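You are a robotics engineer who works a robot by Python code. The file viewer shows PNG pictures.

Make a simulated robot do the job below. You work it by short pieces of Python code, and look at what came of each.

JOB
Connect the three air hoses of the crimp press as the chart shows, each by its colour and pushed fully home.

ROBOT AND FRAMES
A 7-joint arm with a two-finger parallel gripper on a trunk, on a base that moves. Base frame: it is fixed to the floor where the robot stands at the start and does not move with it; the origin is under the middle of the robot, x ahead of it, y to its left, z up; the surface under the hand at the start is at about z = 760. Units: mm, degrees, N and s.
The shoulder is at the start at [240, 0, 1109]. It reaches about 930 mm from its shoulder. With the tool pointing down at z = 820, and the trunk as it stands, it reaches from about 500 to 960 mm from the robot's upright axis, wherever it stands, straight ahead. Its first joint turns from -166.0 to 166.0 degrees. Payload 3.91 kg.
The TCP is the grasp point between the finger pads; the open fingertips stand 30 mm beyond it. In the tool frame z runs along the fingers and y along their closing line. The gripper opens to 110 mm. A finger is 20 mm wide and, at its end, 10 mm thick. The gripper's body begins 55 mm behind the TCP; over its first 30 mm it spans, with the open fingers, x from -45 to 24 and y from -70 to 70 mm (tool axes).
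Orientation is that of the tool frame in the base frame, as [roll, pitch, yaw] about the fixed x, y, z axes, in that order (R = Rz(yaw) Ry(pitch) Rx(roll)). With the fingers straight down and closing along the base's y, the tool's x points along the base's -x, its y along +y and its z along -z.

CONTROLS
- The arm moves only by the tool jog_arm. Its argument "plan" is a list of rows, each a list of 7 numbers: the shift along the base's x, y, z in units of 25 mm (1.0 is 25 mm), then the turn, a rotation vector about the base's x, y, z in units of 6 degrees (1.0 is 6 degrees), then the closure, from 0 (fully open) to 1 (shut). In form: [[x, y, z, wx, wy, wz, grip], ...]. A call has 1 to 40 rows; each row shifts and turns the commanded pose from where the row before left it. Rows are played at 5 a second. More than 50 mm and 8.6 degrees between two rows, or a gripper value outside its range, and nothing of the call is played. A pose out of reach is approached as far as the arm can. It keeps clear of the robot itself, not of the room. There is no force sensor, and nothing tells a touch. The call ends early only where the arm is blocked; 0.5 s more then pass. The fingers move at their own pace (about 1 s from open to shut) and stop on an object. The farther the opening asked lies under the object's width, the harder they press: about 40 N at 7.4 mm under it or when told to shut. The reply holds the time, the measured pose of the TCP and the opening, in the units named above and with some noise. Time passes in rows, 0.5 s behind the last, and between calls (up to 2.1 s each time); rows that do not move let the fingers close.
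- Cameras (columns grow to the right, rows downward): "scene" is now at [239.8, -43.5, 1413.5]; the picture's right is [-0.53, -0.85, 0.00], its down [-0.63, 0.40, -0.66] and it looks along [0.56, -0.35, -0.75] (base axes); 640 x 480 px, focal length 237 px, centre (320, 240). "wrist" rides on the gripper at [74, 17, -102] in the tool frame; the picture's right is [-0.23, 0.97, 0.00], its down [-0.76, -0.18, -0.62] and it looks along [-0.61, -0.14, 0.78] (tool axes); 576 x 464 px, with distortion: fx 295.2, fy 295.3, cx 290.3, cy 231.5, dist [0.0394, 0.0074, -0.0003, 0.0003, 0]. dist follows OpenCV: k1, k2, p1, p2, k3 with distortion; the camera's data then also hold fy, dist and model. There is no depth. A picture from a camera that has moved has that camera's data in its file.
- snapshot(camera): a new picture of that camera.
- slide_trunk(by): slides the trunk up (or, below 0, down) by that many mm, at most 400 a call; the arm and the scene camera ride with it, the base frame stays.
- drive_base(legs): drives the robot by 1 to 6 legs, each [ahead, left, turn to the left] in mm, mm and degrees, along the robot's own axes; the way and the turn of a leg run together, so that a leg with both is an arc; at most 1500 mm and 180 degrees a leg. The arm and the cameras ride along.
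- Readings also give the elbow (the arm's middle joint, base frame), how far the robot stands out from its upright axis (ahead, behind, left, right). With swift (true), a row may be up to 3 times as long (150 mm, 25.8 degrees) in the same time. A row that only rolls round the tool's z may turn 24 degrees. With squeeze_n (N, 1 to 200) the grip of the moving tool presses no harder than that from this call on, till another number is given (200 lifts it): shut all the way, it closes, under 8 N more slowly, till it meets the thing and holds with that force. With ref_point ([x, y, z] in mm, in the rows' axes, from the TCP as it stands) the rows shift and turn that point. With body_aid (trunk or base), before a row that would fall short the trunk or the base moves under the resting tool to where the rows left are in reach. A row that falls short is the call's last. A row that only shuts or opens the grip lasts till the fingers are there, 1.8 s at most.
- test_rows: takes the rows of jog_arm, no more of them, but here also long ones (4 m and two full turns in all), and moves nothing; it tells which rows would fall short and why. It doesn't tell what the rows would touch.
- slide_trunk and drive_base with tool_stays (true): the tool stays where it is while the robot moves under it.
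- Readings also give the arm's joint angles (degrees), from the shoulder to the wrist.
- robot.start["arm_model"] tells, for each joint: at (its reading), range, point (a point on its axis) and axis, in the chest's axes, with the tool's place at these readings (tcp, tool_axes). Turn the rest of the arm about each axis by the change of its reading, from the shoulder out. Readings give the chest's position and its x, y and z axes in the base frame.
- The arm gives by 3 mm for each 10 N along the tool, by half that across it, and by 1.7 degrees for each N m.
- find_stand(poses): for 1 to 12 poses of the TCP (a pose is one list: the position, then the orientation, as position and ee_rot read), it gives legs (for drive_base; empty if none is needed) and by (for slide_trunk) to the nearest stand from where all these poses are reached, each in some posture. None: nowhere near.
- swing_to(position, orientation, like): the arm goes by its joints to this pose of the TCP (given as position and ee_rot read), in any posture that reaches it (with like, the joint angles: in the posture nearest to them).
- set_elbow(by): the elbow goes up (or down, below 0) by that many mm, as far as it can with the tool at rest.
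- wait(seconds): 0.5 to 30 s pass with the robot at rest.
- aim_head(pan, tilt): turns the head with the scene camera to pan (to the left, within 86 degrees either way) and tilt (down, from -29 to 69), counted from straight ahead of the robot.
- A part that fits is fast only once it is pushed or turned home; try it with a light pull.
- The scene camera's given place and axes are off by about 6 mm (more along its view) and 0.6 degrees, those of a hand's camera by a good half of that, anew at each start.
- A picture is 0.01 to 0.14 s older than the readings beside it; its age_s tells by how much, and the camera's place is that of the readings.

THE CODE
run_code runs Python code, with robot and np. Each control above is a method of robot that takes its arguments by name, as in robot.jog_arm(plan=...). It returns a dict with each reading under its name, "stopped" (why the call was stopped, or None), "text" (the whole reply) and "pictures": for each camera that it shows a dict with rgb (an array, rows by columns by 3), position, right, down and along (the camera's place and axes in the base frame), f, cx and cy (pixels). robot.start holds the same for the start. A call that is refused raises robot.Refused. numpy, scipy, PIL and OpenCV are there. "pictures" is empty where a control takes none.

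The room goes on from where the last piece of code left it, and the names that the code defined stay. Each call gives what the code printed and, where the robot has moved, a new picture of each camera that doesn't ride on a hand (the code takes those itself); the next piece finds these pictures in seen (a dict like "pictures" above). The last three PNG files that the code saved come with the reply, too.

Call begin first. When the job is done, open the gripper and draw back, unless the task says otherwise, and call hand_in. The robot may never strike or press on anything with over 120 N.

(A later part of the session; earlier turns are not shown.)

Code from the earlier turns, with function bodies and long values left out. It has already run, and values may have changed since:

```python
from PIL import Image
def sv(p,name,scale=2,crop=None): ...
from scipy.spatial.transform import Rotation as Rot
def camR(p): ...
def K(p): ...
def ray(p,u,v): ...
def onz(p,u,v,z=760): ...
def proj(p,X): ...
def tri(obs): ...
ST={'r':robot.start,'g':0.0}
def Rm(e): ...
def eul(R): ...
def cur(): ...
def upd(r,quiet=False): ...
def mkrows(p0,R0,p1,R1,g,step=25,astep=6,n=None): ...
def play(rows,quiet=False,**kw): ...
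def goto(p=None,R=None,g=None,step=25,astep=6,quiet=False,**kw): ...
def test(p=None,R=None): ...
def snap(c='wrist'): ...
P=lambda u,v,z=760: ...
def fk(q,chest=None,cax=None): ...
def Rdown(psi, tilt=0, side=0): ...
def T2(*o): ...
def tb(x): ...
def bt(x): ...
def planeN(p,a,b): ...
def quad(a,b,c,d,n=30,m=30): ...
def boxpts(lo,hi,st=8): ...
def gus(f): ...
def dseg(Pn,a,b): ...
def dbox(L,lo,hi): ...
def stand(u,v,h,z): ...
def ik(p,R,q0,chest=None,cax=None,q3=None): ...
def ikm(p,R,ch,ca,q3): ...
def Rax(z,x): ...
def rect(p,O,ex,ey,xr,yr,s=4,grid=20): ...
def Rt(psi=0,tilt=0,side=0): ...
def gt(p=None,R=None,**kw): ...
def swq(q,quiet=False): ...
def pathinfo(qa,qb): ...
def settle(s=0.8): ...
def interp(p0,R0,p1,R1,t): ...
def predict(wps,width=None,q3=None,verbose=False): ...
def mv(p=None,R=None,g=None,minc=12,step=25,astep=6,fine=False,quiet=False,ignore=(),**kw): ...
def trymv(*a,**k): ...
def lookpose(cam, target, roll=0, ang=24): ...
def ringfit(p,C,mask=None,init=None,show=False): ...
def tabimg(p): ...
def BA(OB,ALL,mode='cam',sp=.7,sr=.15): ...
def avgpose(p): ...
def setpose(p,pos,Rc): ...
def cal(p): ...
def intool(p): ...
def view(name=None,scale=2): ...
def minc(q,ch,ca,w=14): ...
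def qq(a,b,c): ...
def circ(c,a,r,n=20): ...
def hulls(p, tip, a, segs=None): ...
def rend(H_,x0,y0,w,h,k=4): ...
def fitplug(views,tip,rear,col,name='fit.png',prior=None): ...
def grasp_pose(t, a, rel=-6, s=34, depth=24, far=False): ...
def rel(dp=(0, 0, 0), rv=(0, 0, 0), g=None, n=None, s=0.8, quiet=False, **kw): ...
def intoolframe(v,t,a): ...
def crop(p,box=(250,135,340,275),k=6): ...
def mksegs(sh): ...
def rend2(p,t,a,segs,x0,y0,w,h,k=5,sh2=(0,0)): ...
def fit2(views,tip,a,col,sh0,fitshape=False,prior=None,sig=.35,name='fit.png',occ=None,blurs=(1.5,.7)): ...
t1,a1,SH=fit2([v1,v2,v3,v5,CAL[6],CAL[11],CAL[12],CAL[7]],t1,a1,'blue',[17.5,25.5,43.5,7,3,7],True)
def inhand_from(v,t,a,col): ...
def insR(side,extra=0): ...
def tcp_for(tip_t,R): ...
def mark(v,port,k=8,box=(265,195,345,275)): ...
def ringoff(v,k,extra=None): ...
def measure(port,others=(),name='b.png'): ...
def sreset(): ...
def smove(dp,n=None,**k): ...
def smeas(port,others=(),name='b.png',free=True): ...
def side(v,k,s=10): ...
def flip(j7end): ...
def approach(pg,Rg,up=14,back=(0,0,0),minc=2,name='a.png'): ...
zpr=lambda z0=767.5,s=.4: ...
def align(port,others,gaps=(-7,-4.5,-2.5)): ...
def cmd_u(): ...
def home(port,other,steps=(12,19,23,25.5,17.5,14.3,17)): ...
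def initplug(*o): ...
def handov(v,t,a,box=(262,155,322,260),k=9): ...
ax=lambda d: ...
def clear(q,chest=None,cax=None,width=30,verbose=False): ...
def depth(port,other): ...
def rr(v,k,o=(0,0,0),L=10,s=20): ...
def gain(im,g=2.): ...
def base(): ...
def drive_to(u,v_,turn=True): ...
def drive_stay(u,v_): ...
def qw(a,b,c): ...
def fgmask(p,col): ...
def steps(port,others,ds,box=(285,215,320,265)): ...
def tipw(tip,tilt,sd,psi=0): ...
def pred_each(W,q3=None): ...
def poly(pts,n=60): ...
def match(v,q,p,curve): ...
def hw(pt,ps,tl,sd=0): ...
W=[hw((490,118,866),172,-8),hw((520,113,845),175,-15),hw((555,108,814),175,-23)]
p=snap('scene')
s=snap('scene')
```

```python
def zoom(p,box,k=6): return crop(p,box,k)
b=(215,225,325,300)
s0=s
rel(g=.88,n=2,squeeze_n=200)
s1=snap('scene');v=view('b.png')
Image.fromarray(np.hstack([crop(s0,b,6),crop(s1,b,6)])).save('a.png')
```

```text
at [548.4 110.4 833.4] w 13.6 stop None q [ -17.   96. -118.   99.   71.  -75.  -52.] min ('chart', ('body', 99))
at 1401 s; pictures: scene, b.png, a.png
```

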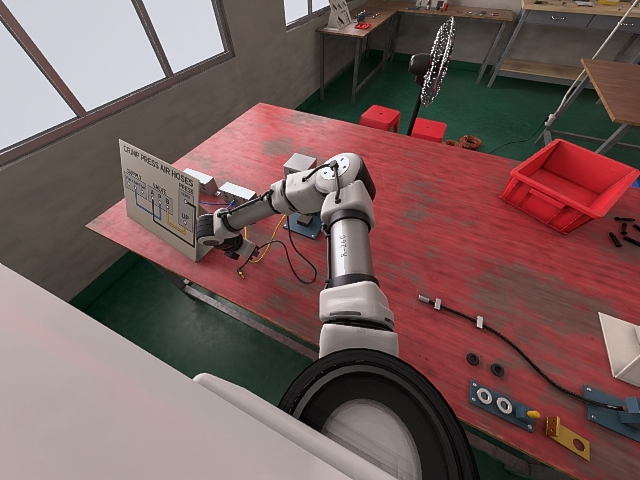

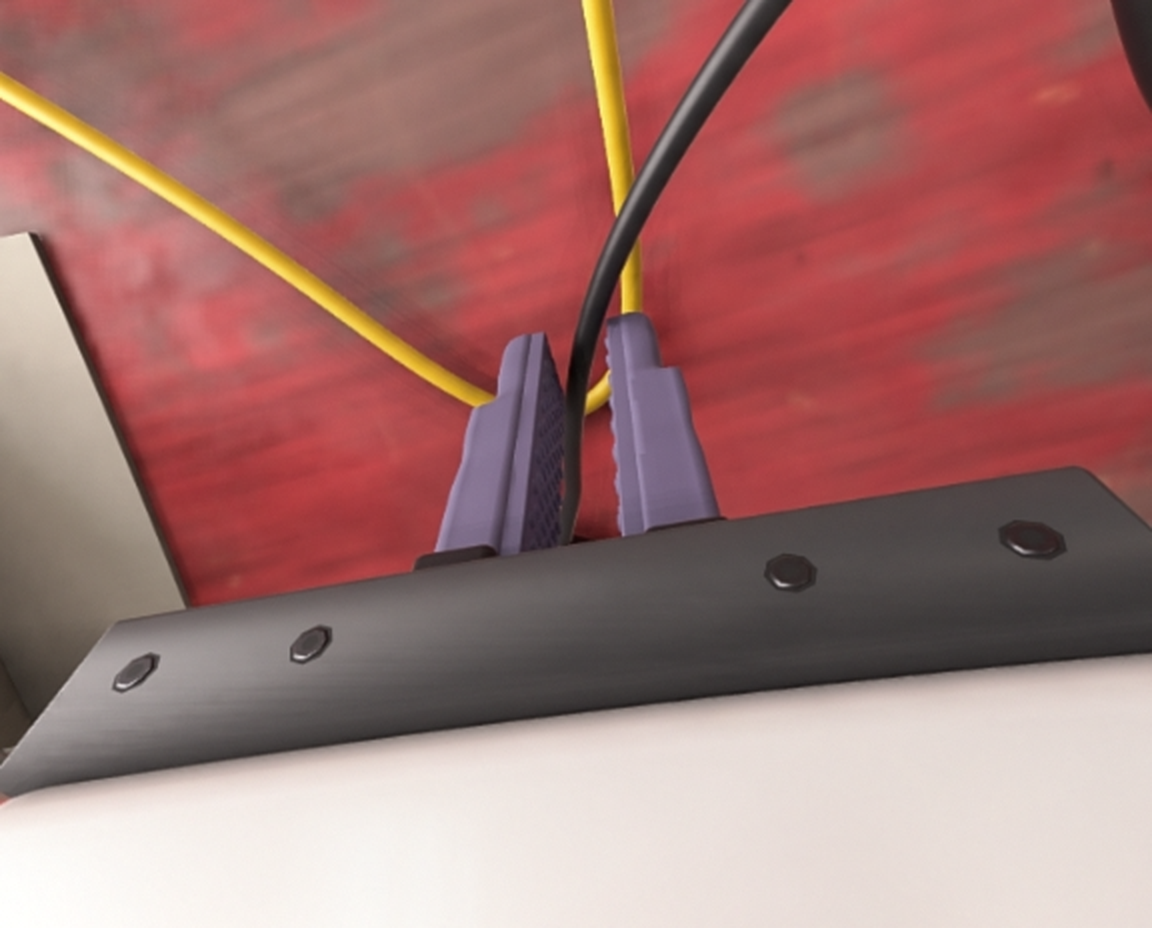

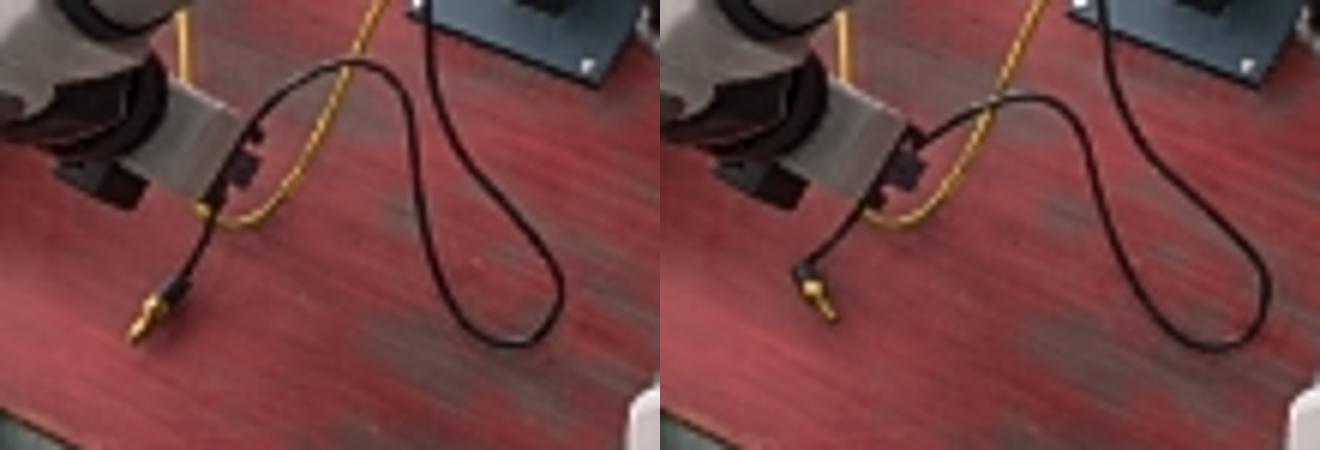

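```python
rel(g=.72,n=3)
s1=snap('scene')
p,R=cur()
mv(tb(p-R[:,2]*45),R,step=10)
s2=snap('scene');v=view('b.png')
Image.fromarray(np.hstack([crop(s1,b,6),crop(s2,b,6)])).save('a.png')
```

```text
at [548.4 110.5 833.4] w 30.7 stop None q [ -17.   96. -118.   99.   71.  -75.  -52.] min ('chart', ('body', 99))
at [530.9 108.7 879.3] err [-0.1 -3.1  4.4] rerr [-0.1  0.  -0. ] w 30.7 q [ -16.   99. -113.  104.   75.  -79.  -51.] min ('chart', ('body', 102))
at 1406 s; pictures: scene, b.png, a.png
```

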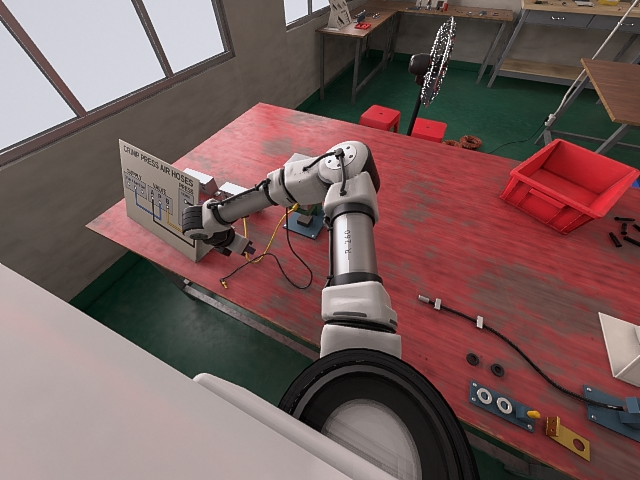

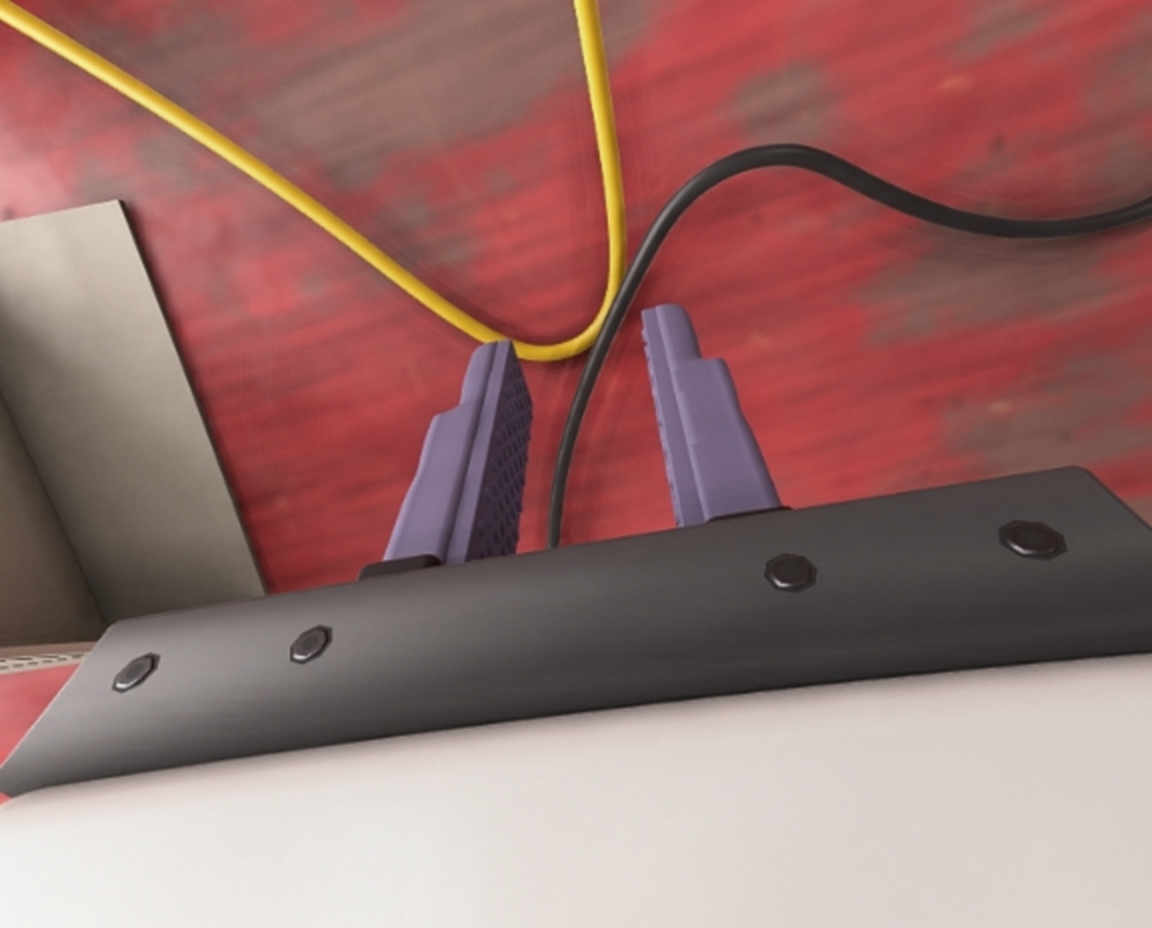

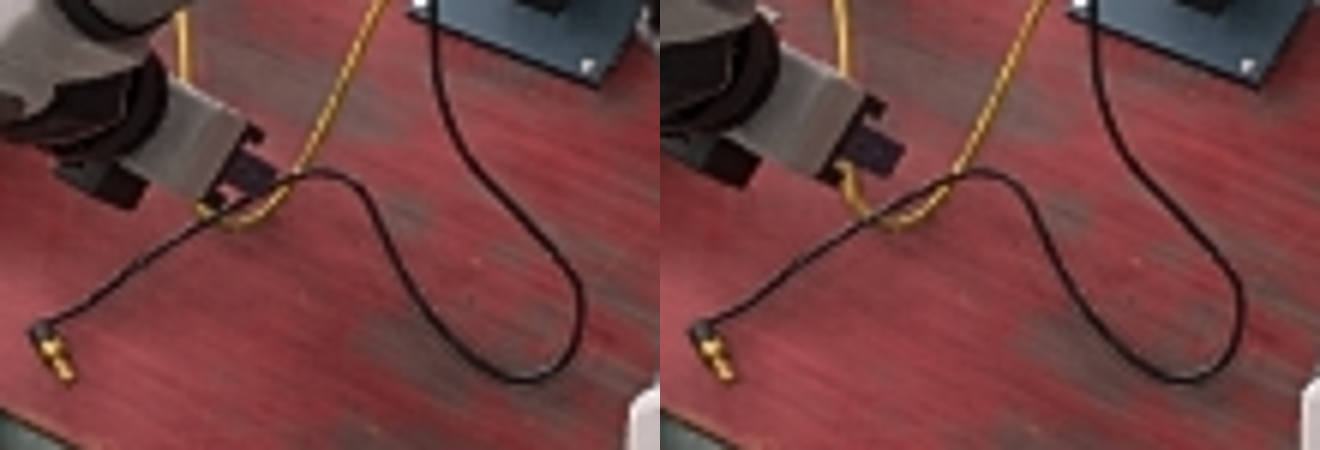

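```python
for nm,(x,y) in {'rear':(42,330),'tip':(70,378),'edge':(0,410),'edge2':(85,450)}.items():
    print(nm,tb(onz(s2,215+x/6-.5,225+y/6-.5,767 if nm in('rear','tip') else 760)))
print(base())
```

```text
rear [442.7 166.  767. ]
tip [426.4 132.9 767. ]
edge [396.8 158.7 760. ]
edge2 [398.7 102.7 760. ]
(array([   4.6, -329.9]), -23.0)
at 1406 s; pictures: none, as the robot has not moved
```

```python
print([ (j['range']) for j in robot.start['arm_model']['joints']] if 'joints' in robot.start['arm_model'] else robot.start['arm_model'])
k=np.array([435,150,767.])
L=[lookpose((490,150,950),k,ang=16),lookpose((485,190,930),k,ang=16),lookpose((460,210,920),k,ang=16)]
for p,R in L: print(p)
pred_each([(np.array([500,120,900.]),Rt(175,-10,0))]+L)
```

```text
{'at': [2.25, 85.02, 71.7, 118.72, 85.52, 108.42, 59.1], 'range': [[-164.0, 164.0], [-66.0, 124.0], [-147.0, 147.0], [2.0, 147.0], [-164.0, 164.0], [-115.0, 115.0], [-172.0, 172.0]], 'point': [[100.0, 0.0, 100.0], [100.0, 0.0, 0.0], [207.5, -4.2, -9.4], [458.0, -47.6, -20.2], [432.5, -158.7, 18.8], [313.3, -358.0, 96.2], [313.3, -358.0, 26.2]], 'axis': [[0.0, 0.0, -1.0], [-0.0392, -0.9992, 0.0], [0.9955, -0.0391, -0.0868], [-0.0947, -0.3105, -0.9459], [-0.4871, -0.8142, 0.316], [0.8581, -0.5134, 0.0], [0.0001, 0.0, -1.0]], 'slides': [False, False, False, False, False, False, False], 'tcp': [313.3, -358.0, -108.8], 'tool_axes': [[-1.0, -0.0001, -0.0001], [-0.0001, 1.0, 0.0], [0.0001, 0.0, -1.0]]}
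[414.7 167.  848.9]
[409.3 151.2 835.5]
[411.3 137.2 827.8]
[500. 120. 900.] {'chart': ('body', 97), 'press': ('cam', 159), 'valve': ('fing', 234), 'supply': ('body', 382), 'table': ('body', 156)} 0.0 [ -17.  105. -113.  102.   92.  -70.  -57.]
[414.7 167.  848.9] {'chart': ('body', 89), 'press': ('cam', 170), 'valve': ('fing', 262), 'supply': ('body', 386), 'table': ('body', 136)} 0.0 [ -26.   96. -113.   95.   95.  -66.  -61.]
[409.3 151.2 835.5] {'chart': ('cam', 70), 'press': ('fore', 183), 'valve': ('cam', 248), 'supply': ('cam', 369), 'table': ('body', 114)} 0.0 [ -25.   94. -113.   94.   98.  -68. -102.]
[411.3 137.2 827.8] {'chart': ('cam', 68), 'press': ('fore', 181), 'valve': ('cam', 248), 'supply': ('cam', 365), 'table': ('body', 103)} 0.0 [ -25.   93. -113.   95.   97.  -71. -130.]
at 1406 s; pictures: none, as the robot has not moved
```

```python
mv(np.array([500,120,900.]),Rt(175,-10,0))
V=[]
for i,(p,R) in enumerate(L):
    mv(p,R);V.append(view('abc'[i]+'.png'))
```

```text
at [500.3 119.7 897.7] err [ 0.3 -0.3 -2.3] rerr [ 0.1 -0.2  0.1] w 30.7 q [ -14.   97. -106.  102.   84.  -78.  -57.] min ('chart', ('body', 97))
at [413.8 167.7 848.8] err [-0.9  0.7 -0.1] rerr [ 0.1 -0.1  0.1] w 30.7 q [ -23.   88. -105.   95.   87.  -75.  -61.] min ('chart', ('body', 90))
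at [410.6 151.7 833.9] err [ 1.3  0.5 -1.6] rerr [-0.1 -0.2  0.1] w 30.7 q [ -22.   86. -106.   94.   90.  -76. -102.] min ('chart', ('cam', 70))
at [412.8 135.9 827.4] err [ 1.5 -1.3 -0.4] rerr [-0.1  0.2  0. ] w 30.7 q [ -22.   86. -107.   95.   90.  -78. -130.] min ('chart', ('cam', 69))
at 1416 s; pictures: scene, a.png, b.png, c.png
```

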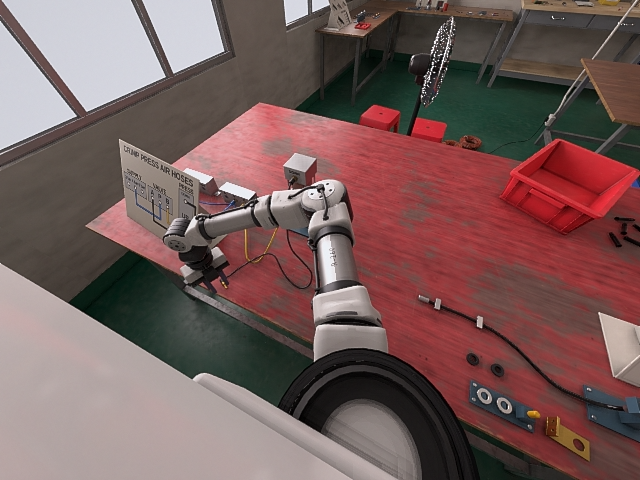

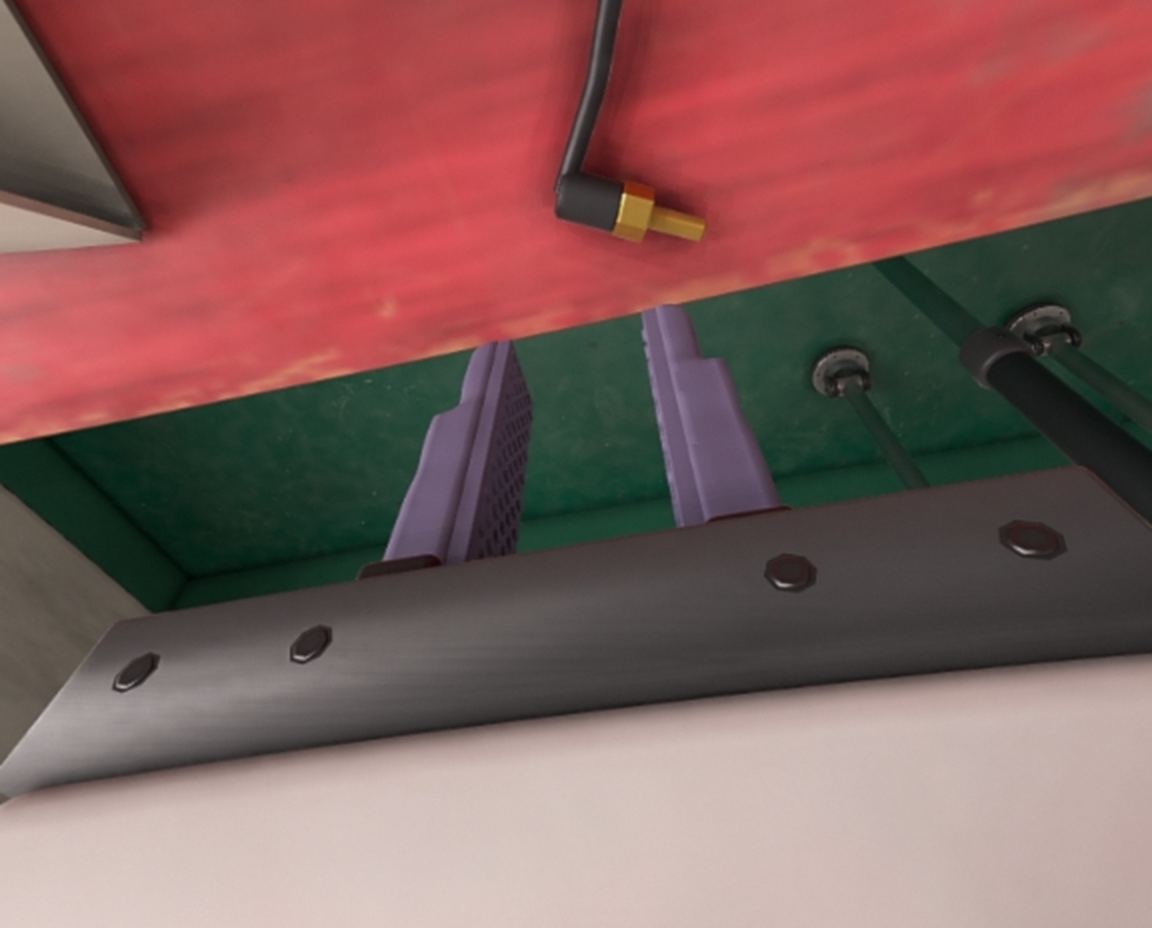

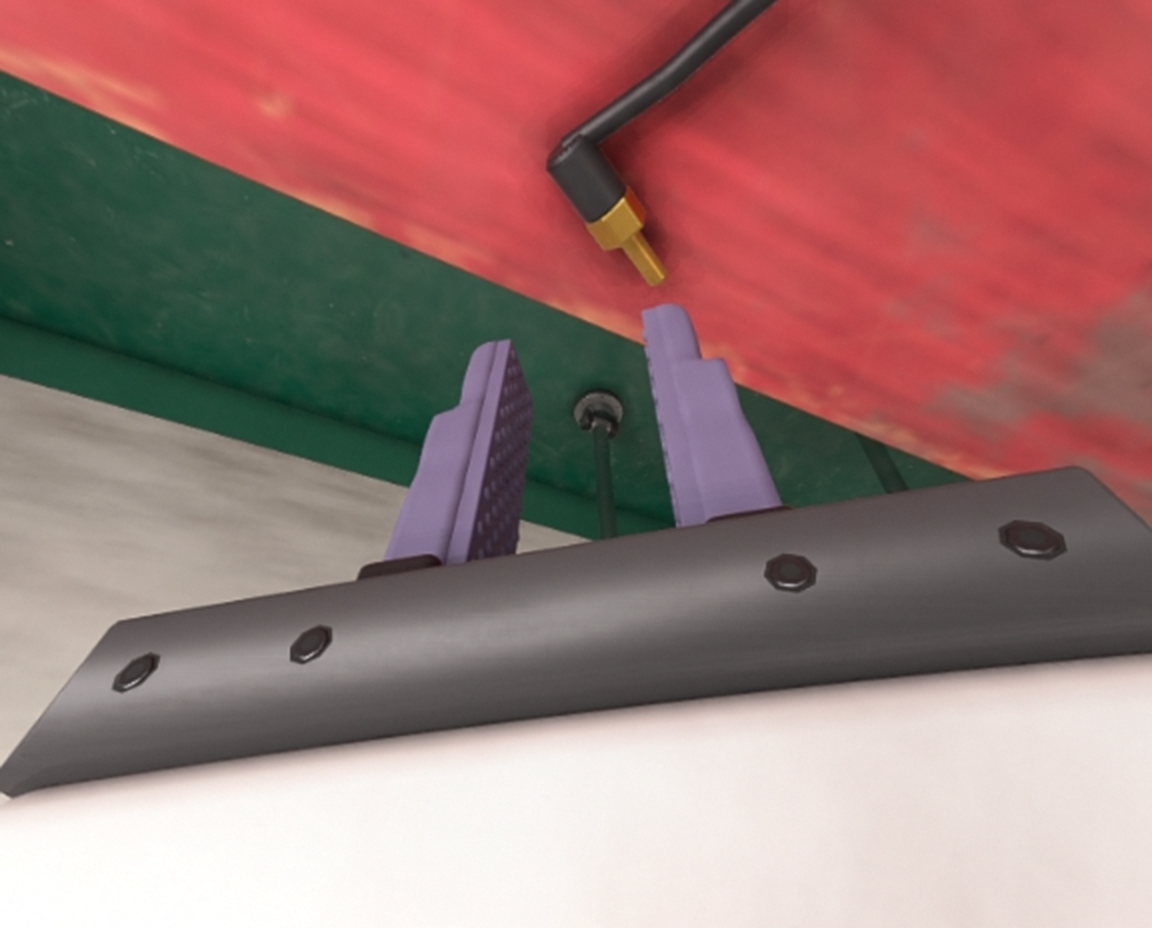

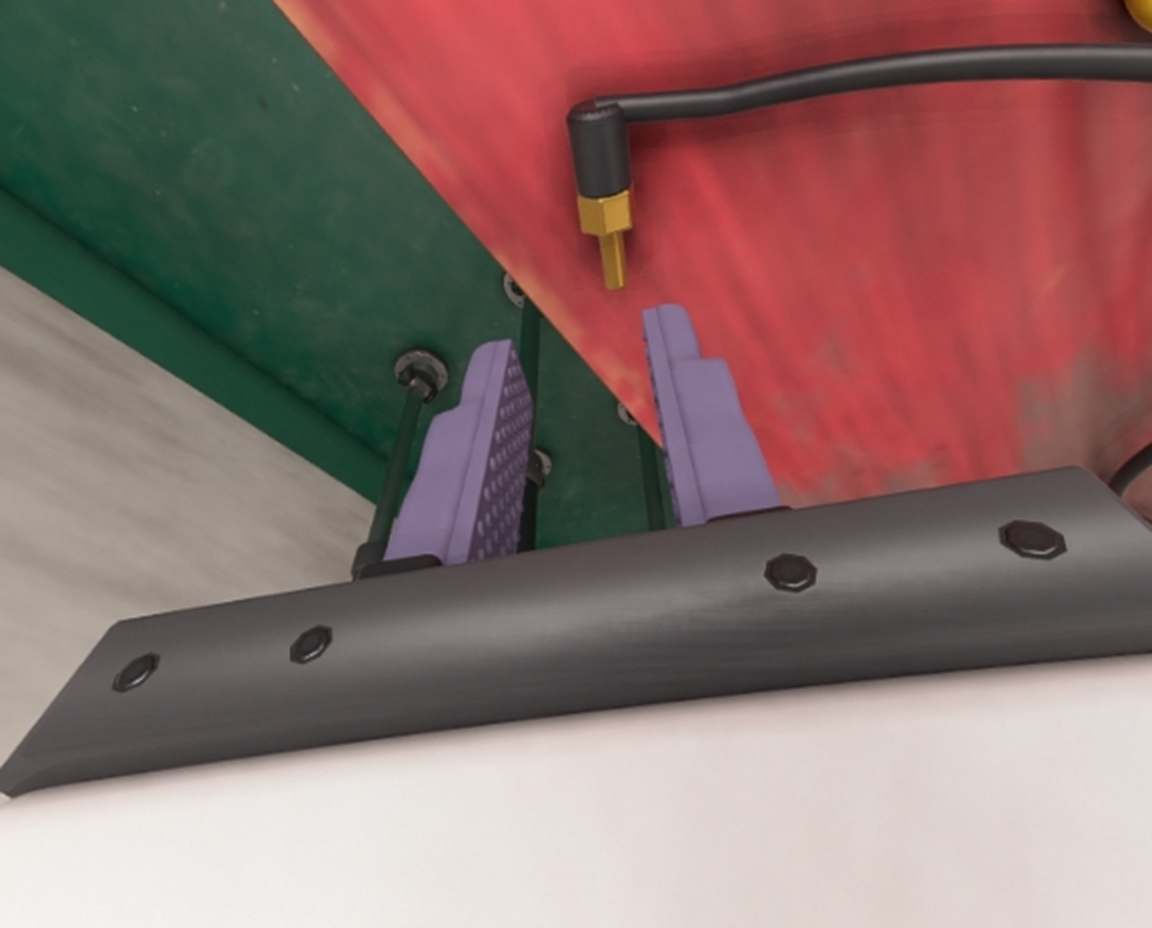

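```python
t,a=initplug((V[0],703,230,562,194),(V[1],658,281,567,152),(V[2],615,287,596,113))
print(tb(t),tb(a))
t,a,_=fit2(V,t,a,'black',SH,False,prior=zpr(),blurs=(2.5,1.5,.7))
print(SH)
for pt in [((V[0],570,172),(V[1],595,130),(V[2],630,108)),((V[0],592,97),(V[1],657,88),(V[2],720,103))]:
    x,res=T2(*pt);print(tb(x),res,'s',(x-t)@a)
```

```text
[419.6 129.4 766. ] [0.5 0.9 0. ]
tip [420.9 130.7 769.8] grip pt [436.8 161.1 766.5] heading -117.5 pitch 5.5 shape [17.94, 26.34, 44.81, 7.07, 3.63, 7.25] shifts [ 0.5  0.2 -0.6 -0.6 -0.3 -0.1]
[17.9 26.3 44.8  7.1  3.6  7.3]
[446.4 164.7 768.7] [[-1.0, -2.9], [-0.8, 2.5], [-0.6, 1.0]] s 41.879487498052804
[462.2 155.6 773.9] [[-2.2, -1.5], [2.4, 0.5], [-2.6, 1.6]] s 40.64393596231793
at 1416 s; pictures: fit.png
```

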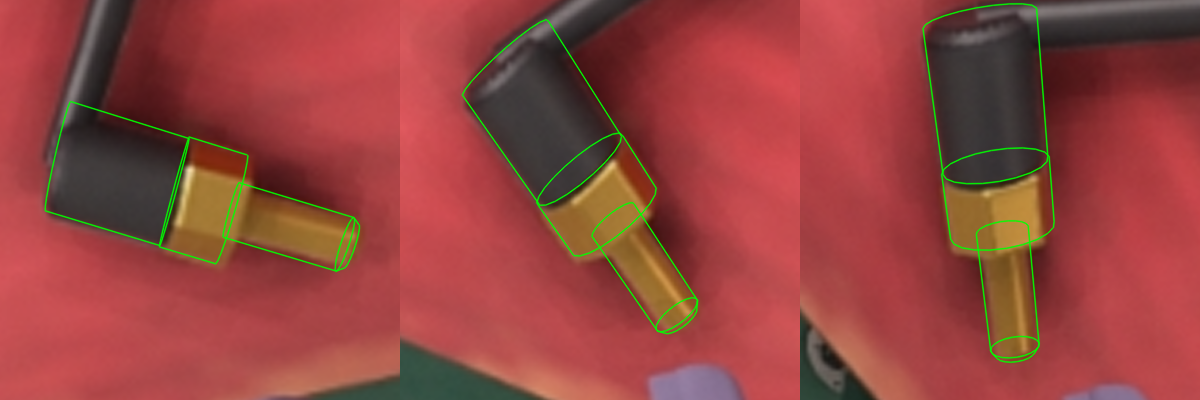

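```python
hd=np.radians(-117.5)
a=bt([-np.cos(hd),-np.sin(hd),0]);t=bt([436.6,160.7,767.3])-a*34.5
pg,Rg=grasp_pose(t,a,-2,26.5,24.3);print(tb(pg))
rel(g=.76,n=2)
v=approach(pg,Rg,up=18)
Image.fromarray(handov(v,*intoolframe(v,t,a),box=(250,150,350,260),k=8)).save('b.png')
```

```text
[432.5 152.9 791.6]
at [412.8 135.9 827.4] w 26.6 stop None q [ -22.   86. -107.   95.   90.  -78. -130.] min ('chart', ('cam', 69))
at [429.4 155.2 811.5] err [-3.1  2.3  1.9] rerr [-0.3  0.  -0. ] w 26.6 q [ -20.   85. -108.   96.   81.  -72. -123.] min ('chart', ('cam', 61))
at [433.6 153.3 790.9] w 26.6 stop None q [ -20.   83. -109.   94.   79.  -71. -124.] min ('chart', ('cam', 57))
tcp err [ 1.   0.4 -1. ]
at 1424 s; pictures: scene, a.png, b.png
```

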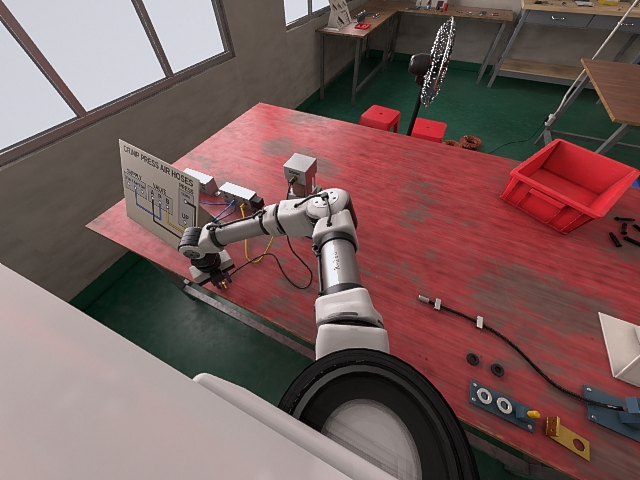

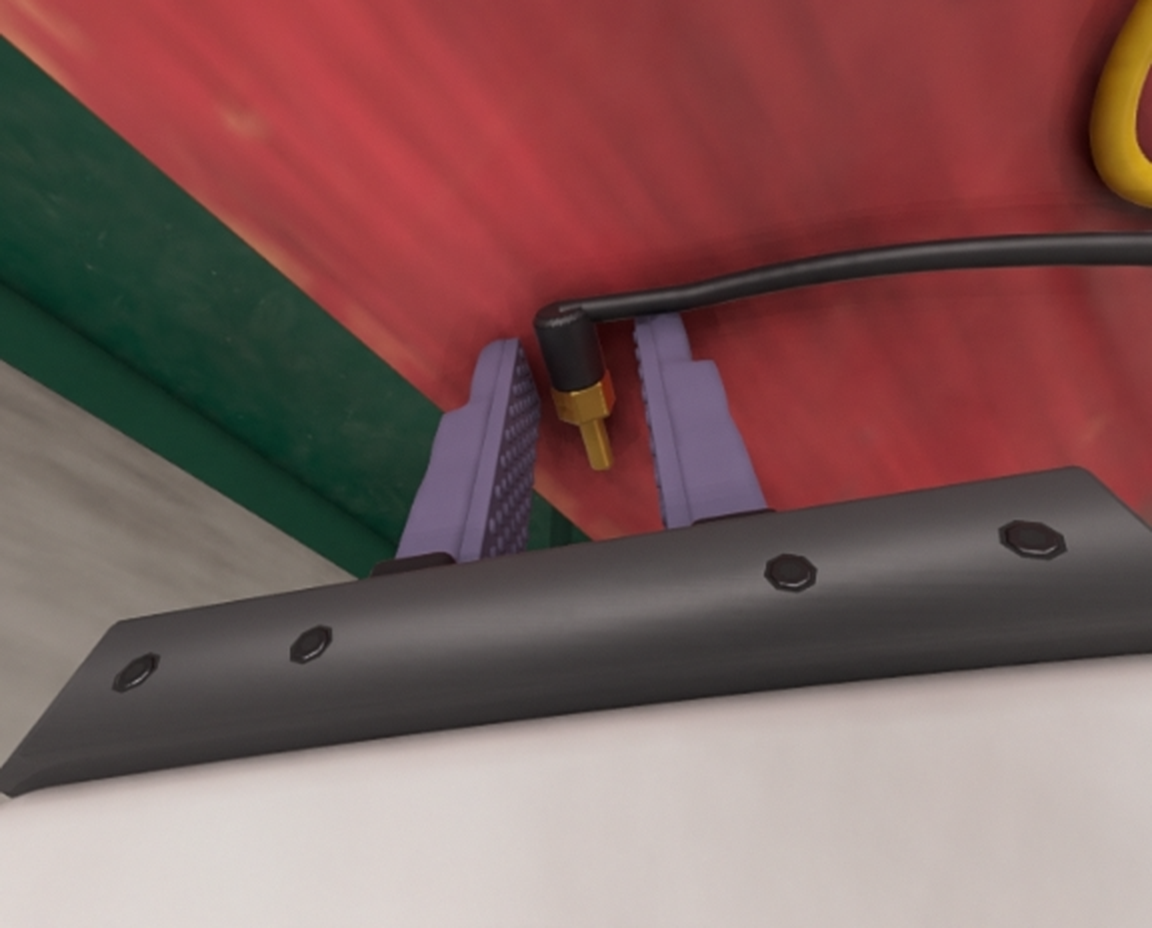

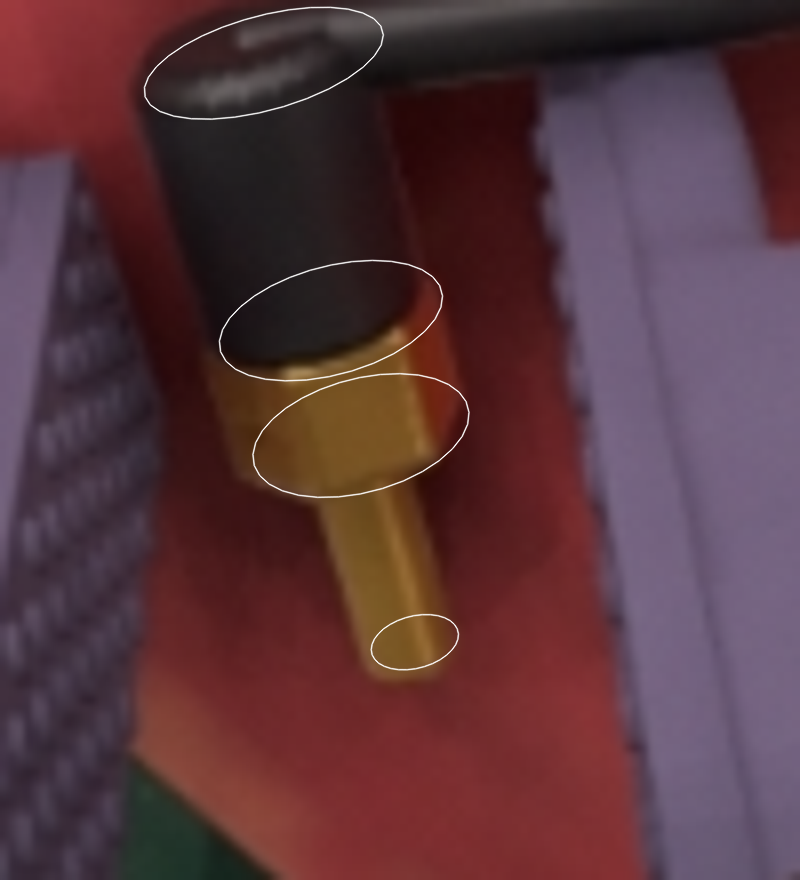

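```python
rel(g=1,n=8,squeeze_n=14)
v=view('a.png')
rear=tb(t+a*43)
rel([0,0,4],n=2)
def turn_about(pt,deg,n,dz=0):
    p,R=cur();P=bt(pt)
    rows=[]
    for i in range(n):
        Q0=Rot.from_euler('z',deg*i/n,degrees=True).as_matrix();Q1=Rot.from_euler('z',deg*(i+1)/n,degrees=True).as_matrix()
        d=(Q1-Q0)@(p-P)+[0,0,dz/n];rows.append(list(map(float,list(d/25)+[0,0,deg/n/6,ST['g']])))
    r=play(rows,True);st=r['stopped'];r=settle();print('at',tb(cur()[0]),'w',r['width'],st,np.round(r['joint angles']))
turn_about(rear,-82,16)
v=view('b.png')
```

```text
at [433.2 153.1 790.9] w 13.6 stop None q [ -20.   83. -109.   95.   79.  -71. -123.] min ('chart', ('cam', 58))
at [433.  152.5 792.5] w 13.6 stop None q [ -20.   83. -109.   95.   79.  -71. -123.] min ('chart', ('cam', 59))
at [424.9 171.5 794.3] w 13.7 None [ -24.   79. -104.   90.   77.  -78.  -42.]
at 1433 s; pictures: scene, a.png, b.png
```

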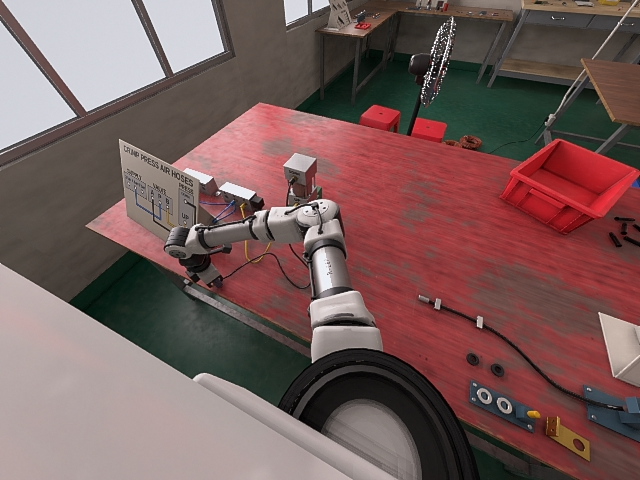

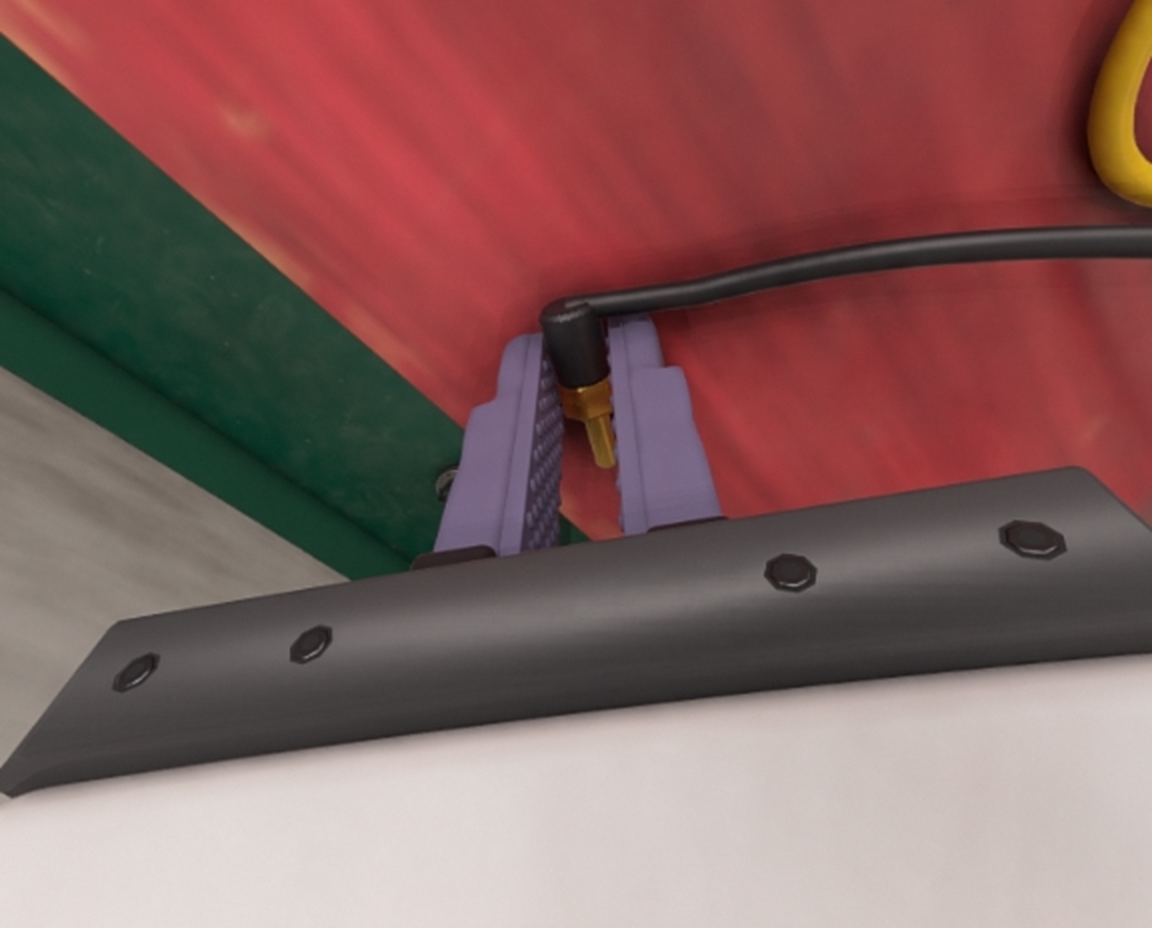

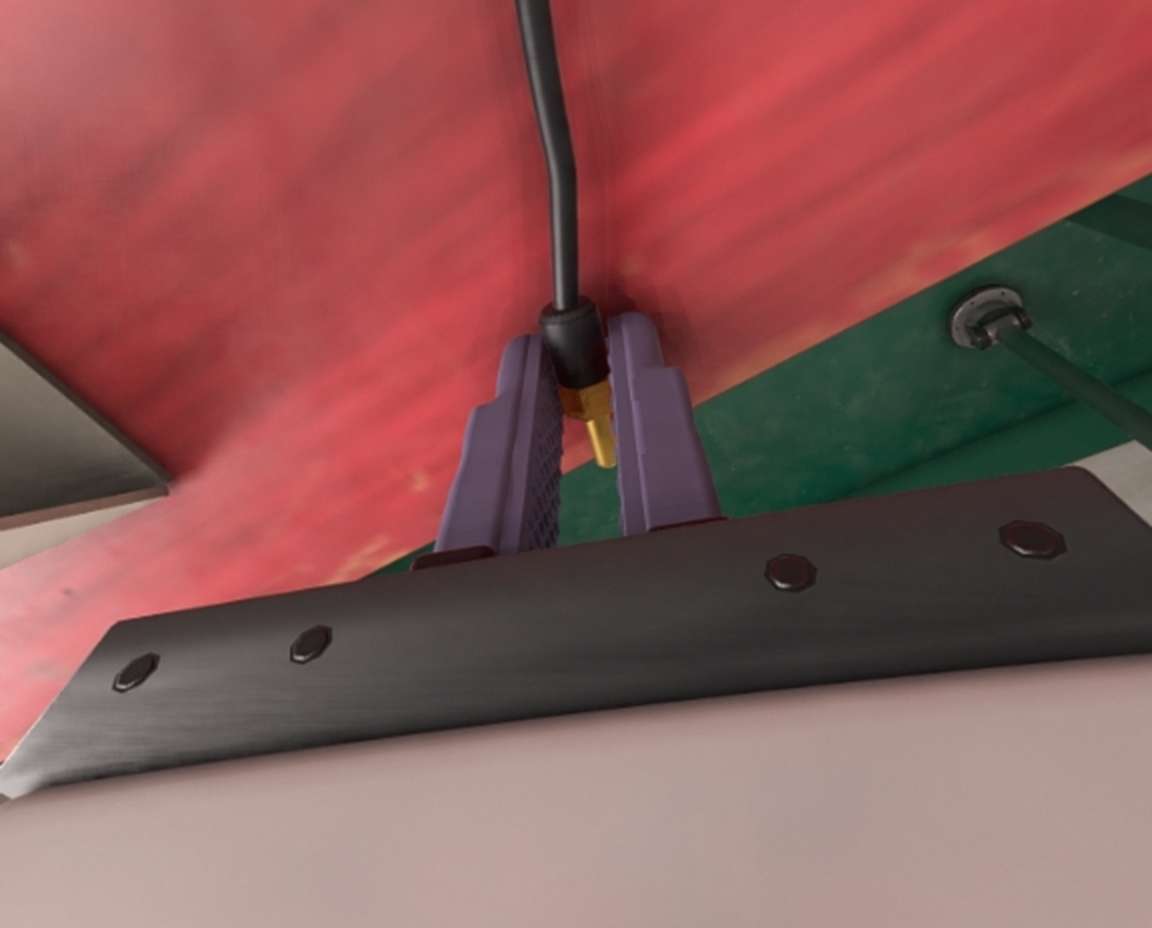

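```python
rel([0,0,-3],n=2)
v=view();print(tb(v['T'][0]))
rel(g=.83,n=3,squeeze_n=200)
v=view('a.png');print(tb(v['T'][0]))
v_c=v
T,R=v['T'];print(tb(R[:,0]),tb(R[:,1]),tb(R[:,2]))
a=R[:,0]*[1,1,0];a/=np.linalg.norm(a);t=T+R[:,2]*24.3-a*25.8;t[2]=767.3
t,a,_=fit2([v],t,a,'black',SH,False,prior=lambda t,a:np.array([((t+a*30)[2]-767.3)/.1,a[2]/.005]),blurs=(1.5,.7),sig=.01)
Image.fromarray(handov(v,*intoolframe(v,t,a),box=(250,140,350,250),k=8)).save('b.png');print(intoolframe(v,t,a))
```

```text
at [424.4 172.7 790.7] w 13.7 stop None q [ -24.   78. -104.   90.   76.  -78.  -42.] min ('chart', ('body', 63))
[423.6 173.2 790.4]
at [424.3 172.7 790.7] w 19.1 stop None q [ -24.   78. -104.   90.   76.  -78.  -42.] min ('chart', ('body', 63))
[423.5 173.2 790.4]
[ 0.9 -0.3  0. ] [-0.3 -0.9  0. ] [ 0. -0. -1.]
tip [400.  180.6 768.1] grip pt [433.  170.7 767. ] heading 163.3 pitch 1.8 shape [17.94, 26.34, 44.81, 7.07, 3.63, 7.25] shifts [ 0. -0.]
(array([-25.6,   0.8,  21.2]), array([ 1. , -0. ,  0.1]))
at 1437 s; pictures: scene, a.png, fit.png, b.png
```

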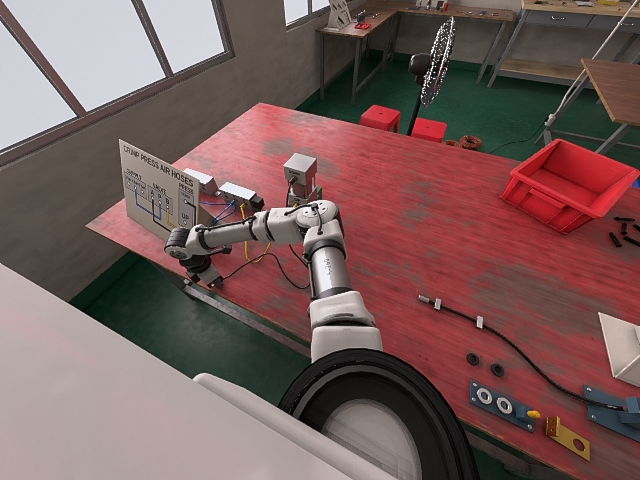

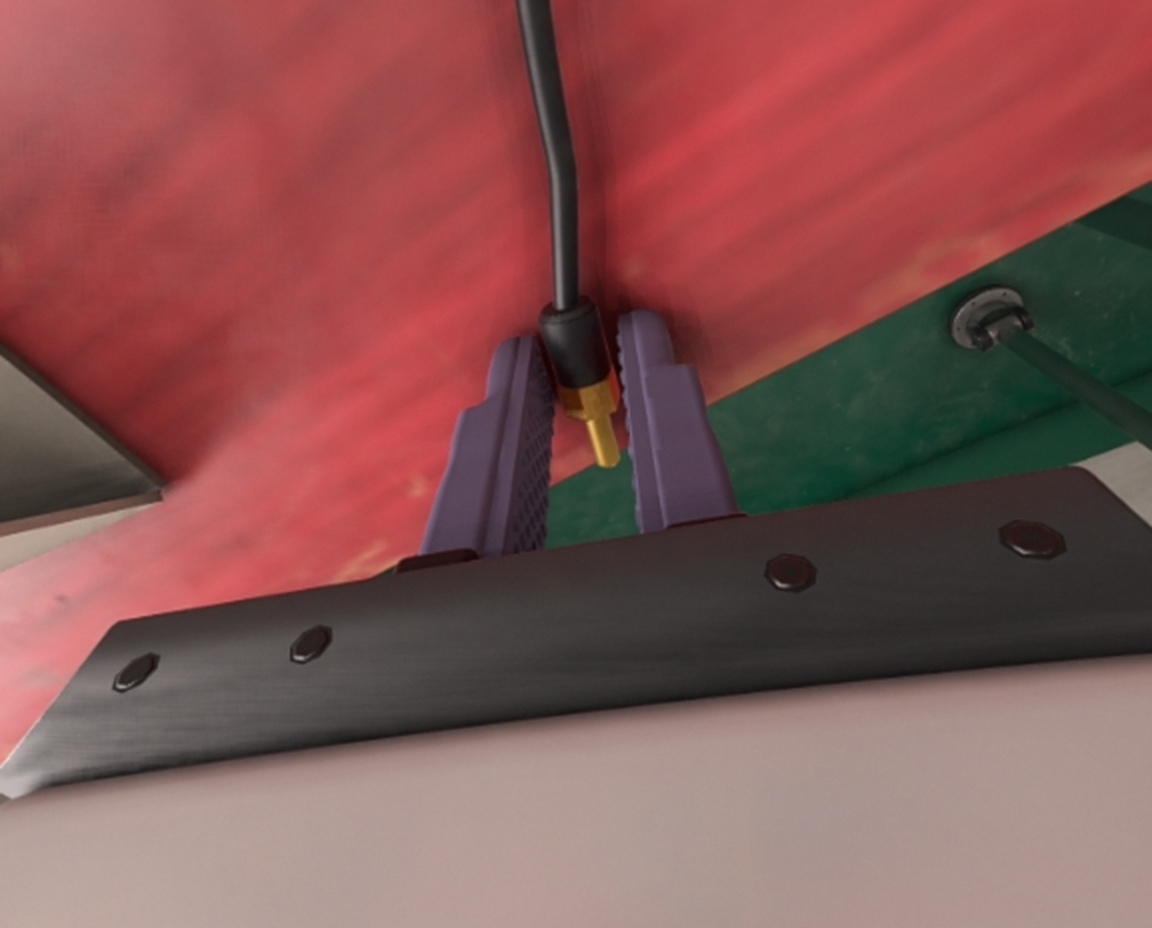

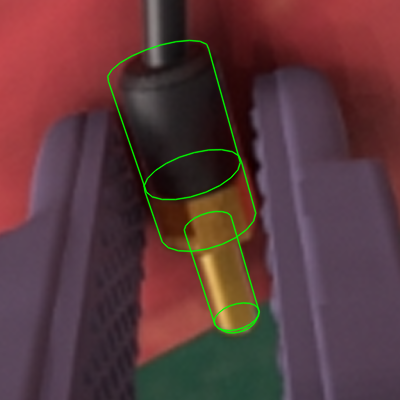

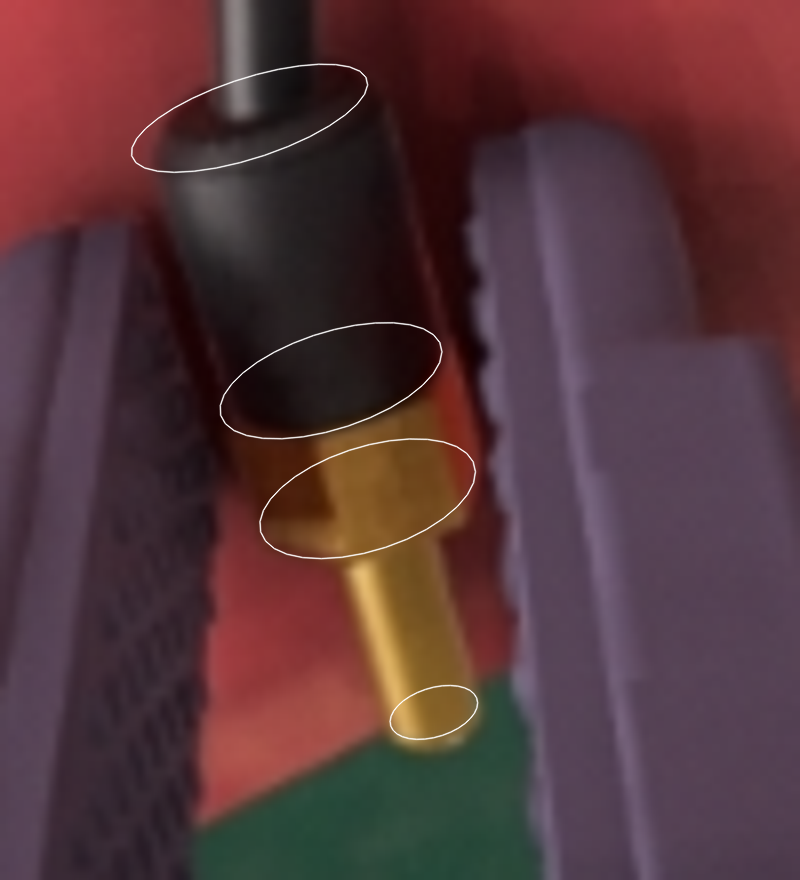

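```python
rel(g=.74,n=2);rel([0,0,35],n=4)
V=[view()]
k=tb(t+a*22)
L=[lookpose(k+[55,-20,165],k,ang=16),lookpose(k+[10,-90,160],k,ang=16),lookpose(k+[-40,-150,115],k,ang=16)]
pred_each(L)
```

```text
at [424.3 172.7 790.7] w 29.3 stop None q [ -24.   78. -104.   90.   76.  -78.  -42.] min ('chart', ('body', 63))
at [422.7 172.1 827.6] w 29.3 stop None q [ -23.   81. -101.   92.   78.  -81.  -42.] min ('chart', ('body', 71))
[406.6 197.7 835.1] {'chart': ('body', 64), 'press': ('fore', 172), 'valve': ('cam', 264), 'supply': ('body', 369), 'table': ('body', 117)} 0.0 [ -26.   82. -101.   88.   85.  -76.  -44.]
[437.4 181.4 845.5] {'chart': ('body', 66), 'press': ('fore', 160), 'valve': ('body', 255), 'supply': ('body', 368), 'table': ('body', 108)} 0.0 [ -15.   82. -101.   99.   75.  -68.   22.]
[428.6 136.6 846.5] {'chart': ('fing', 107), 'press': ('fore', 174), 'valve': ('body', 267), 'supply': ('body', 399), 'table': ('body', 61)} 0.0 [   4.   60. -101.  122.   31.  -71.   48.]
at 1441 s; pictures: scene
```

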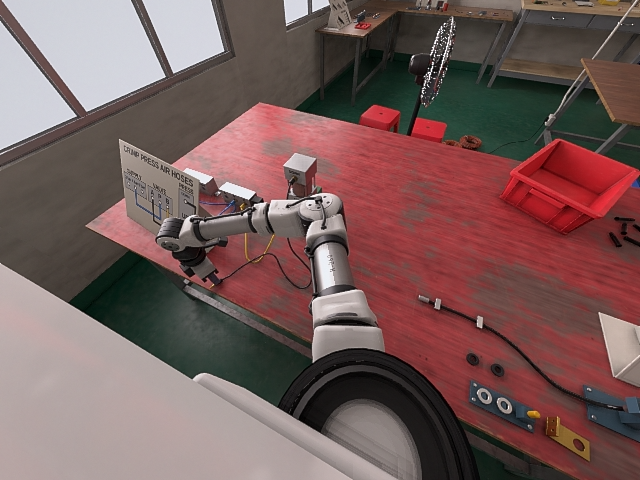

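```python
for i,(p,R) in enumerate(L):
    mv(p,R);V.append(view('c.png' if i==2 else None))
t0,a0=t.copy(),a.copy()
t,a,_=fit2(V,t,a,'black',SH,False,prior=zpr(),blurs=(2.5,1.5,.7))
```

```text
at [408.  199.3 834. ] err [ 1.4  1.6 -1.1] rerr [ 0.1  0.3 -0.3] w 29.3 q [-25.  78. -97.  88.  82. -80. -45.] min ('chart', ('body', 63))
at [436.9 181.5 844.6] err [-0.5  0.1 -0.9] rerr [-0.1 -0.   0.2] w 29.3 q [-14.  74. -95.  99.  69. -76.  19.] min ('chart', ('body', 84))
at [428.1 135.5 846.9] err [-0.5 -1.1  0.4] rerr [ 0.3 -0.2  0.3] w 29.3 q [   3.   64. -102.  123.   33.  -70.   51.] min ('table', ('body', 61))
tip [399.4 180.7 770.7] grip pt [432.4 171.3 766.8] heading 164.1 pitch 6.5 shape [17.94, 26.34, 44.81, 7.07, 3.63, 7.25] shifts [ 0.6 -0.4 -0.7  0.5  0.4 -0.8  0.2  1.2]
at 1450 s; pictures: scene, c.png, fit.png
```

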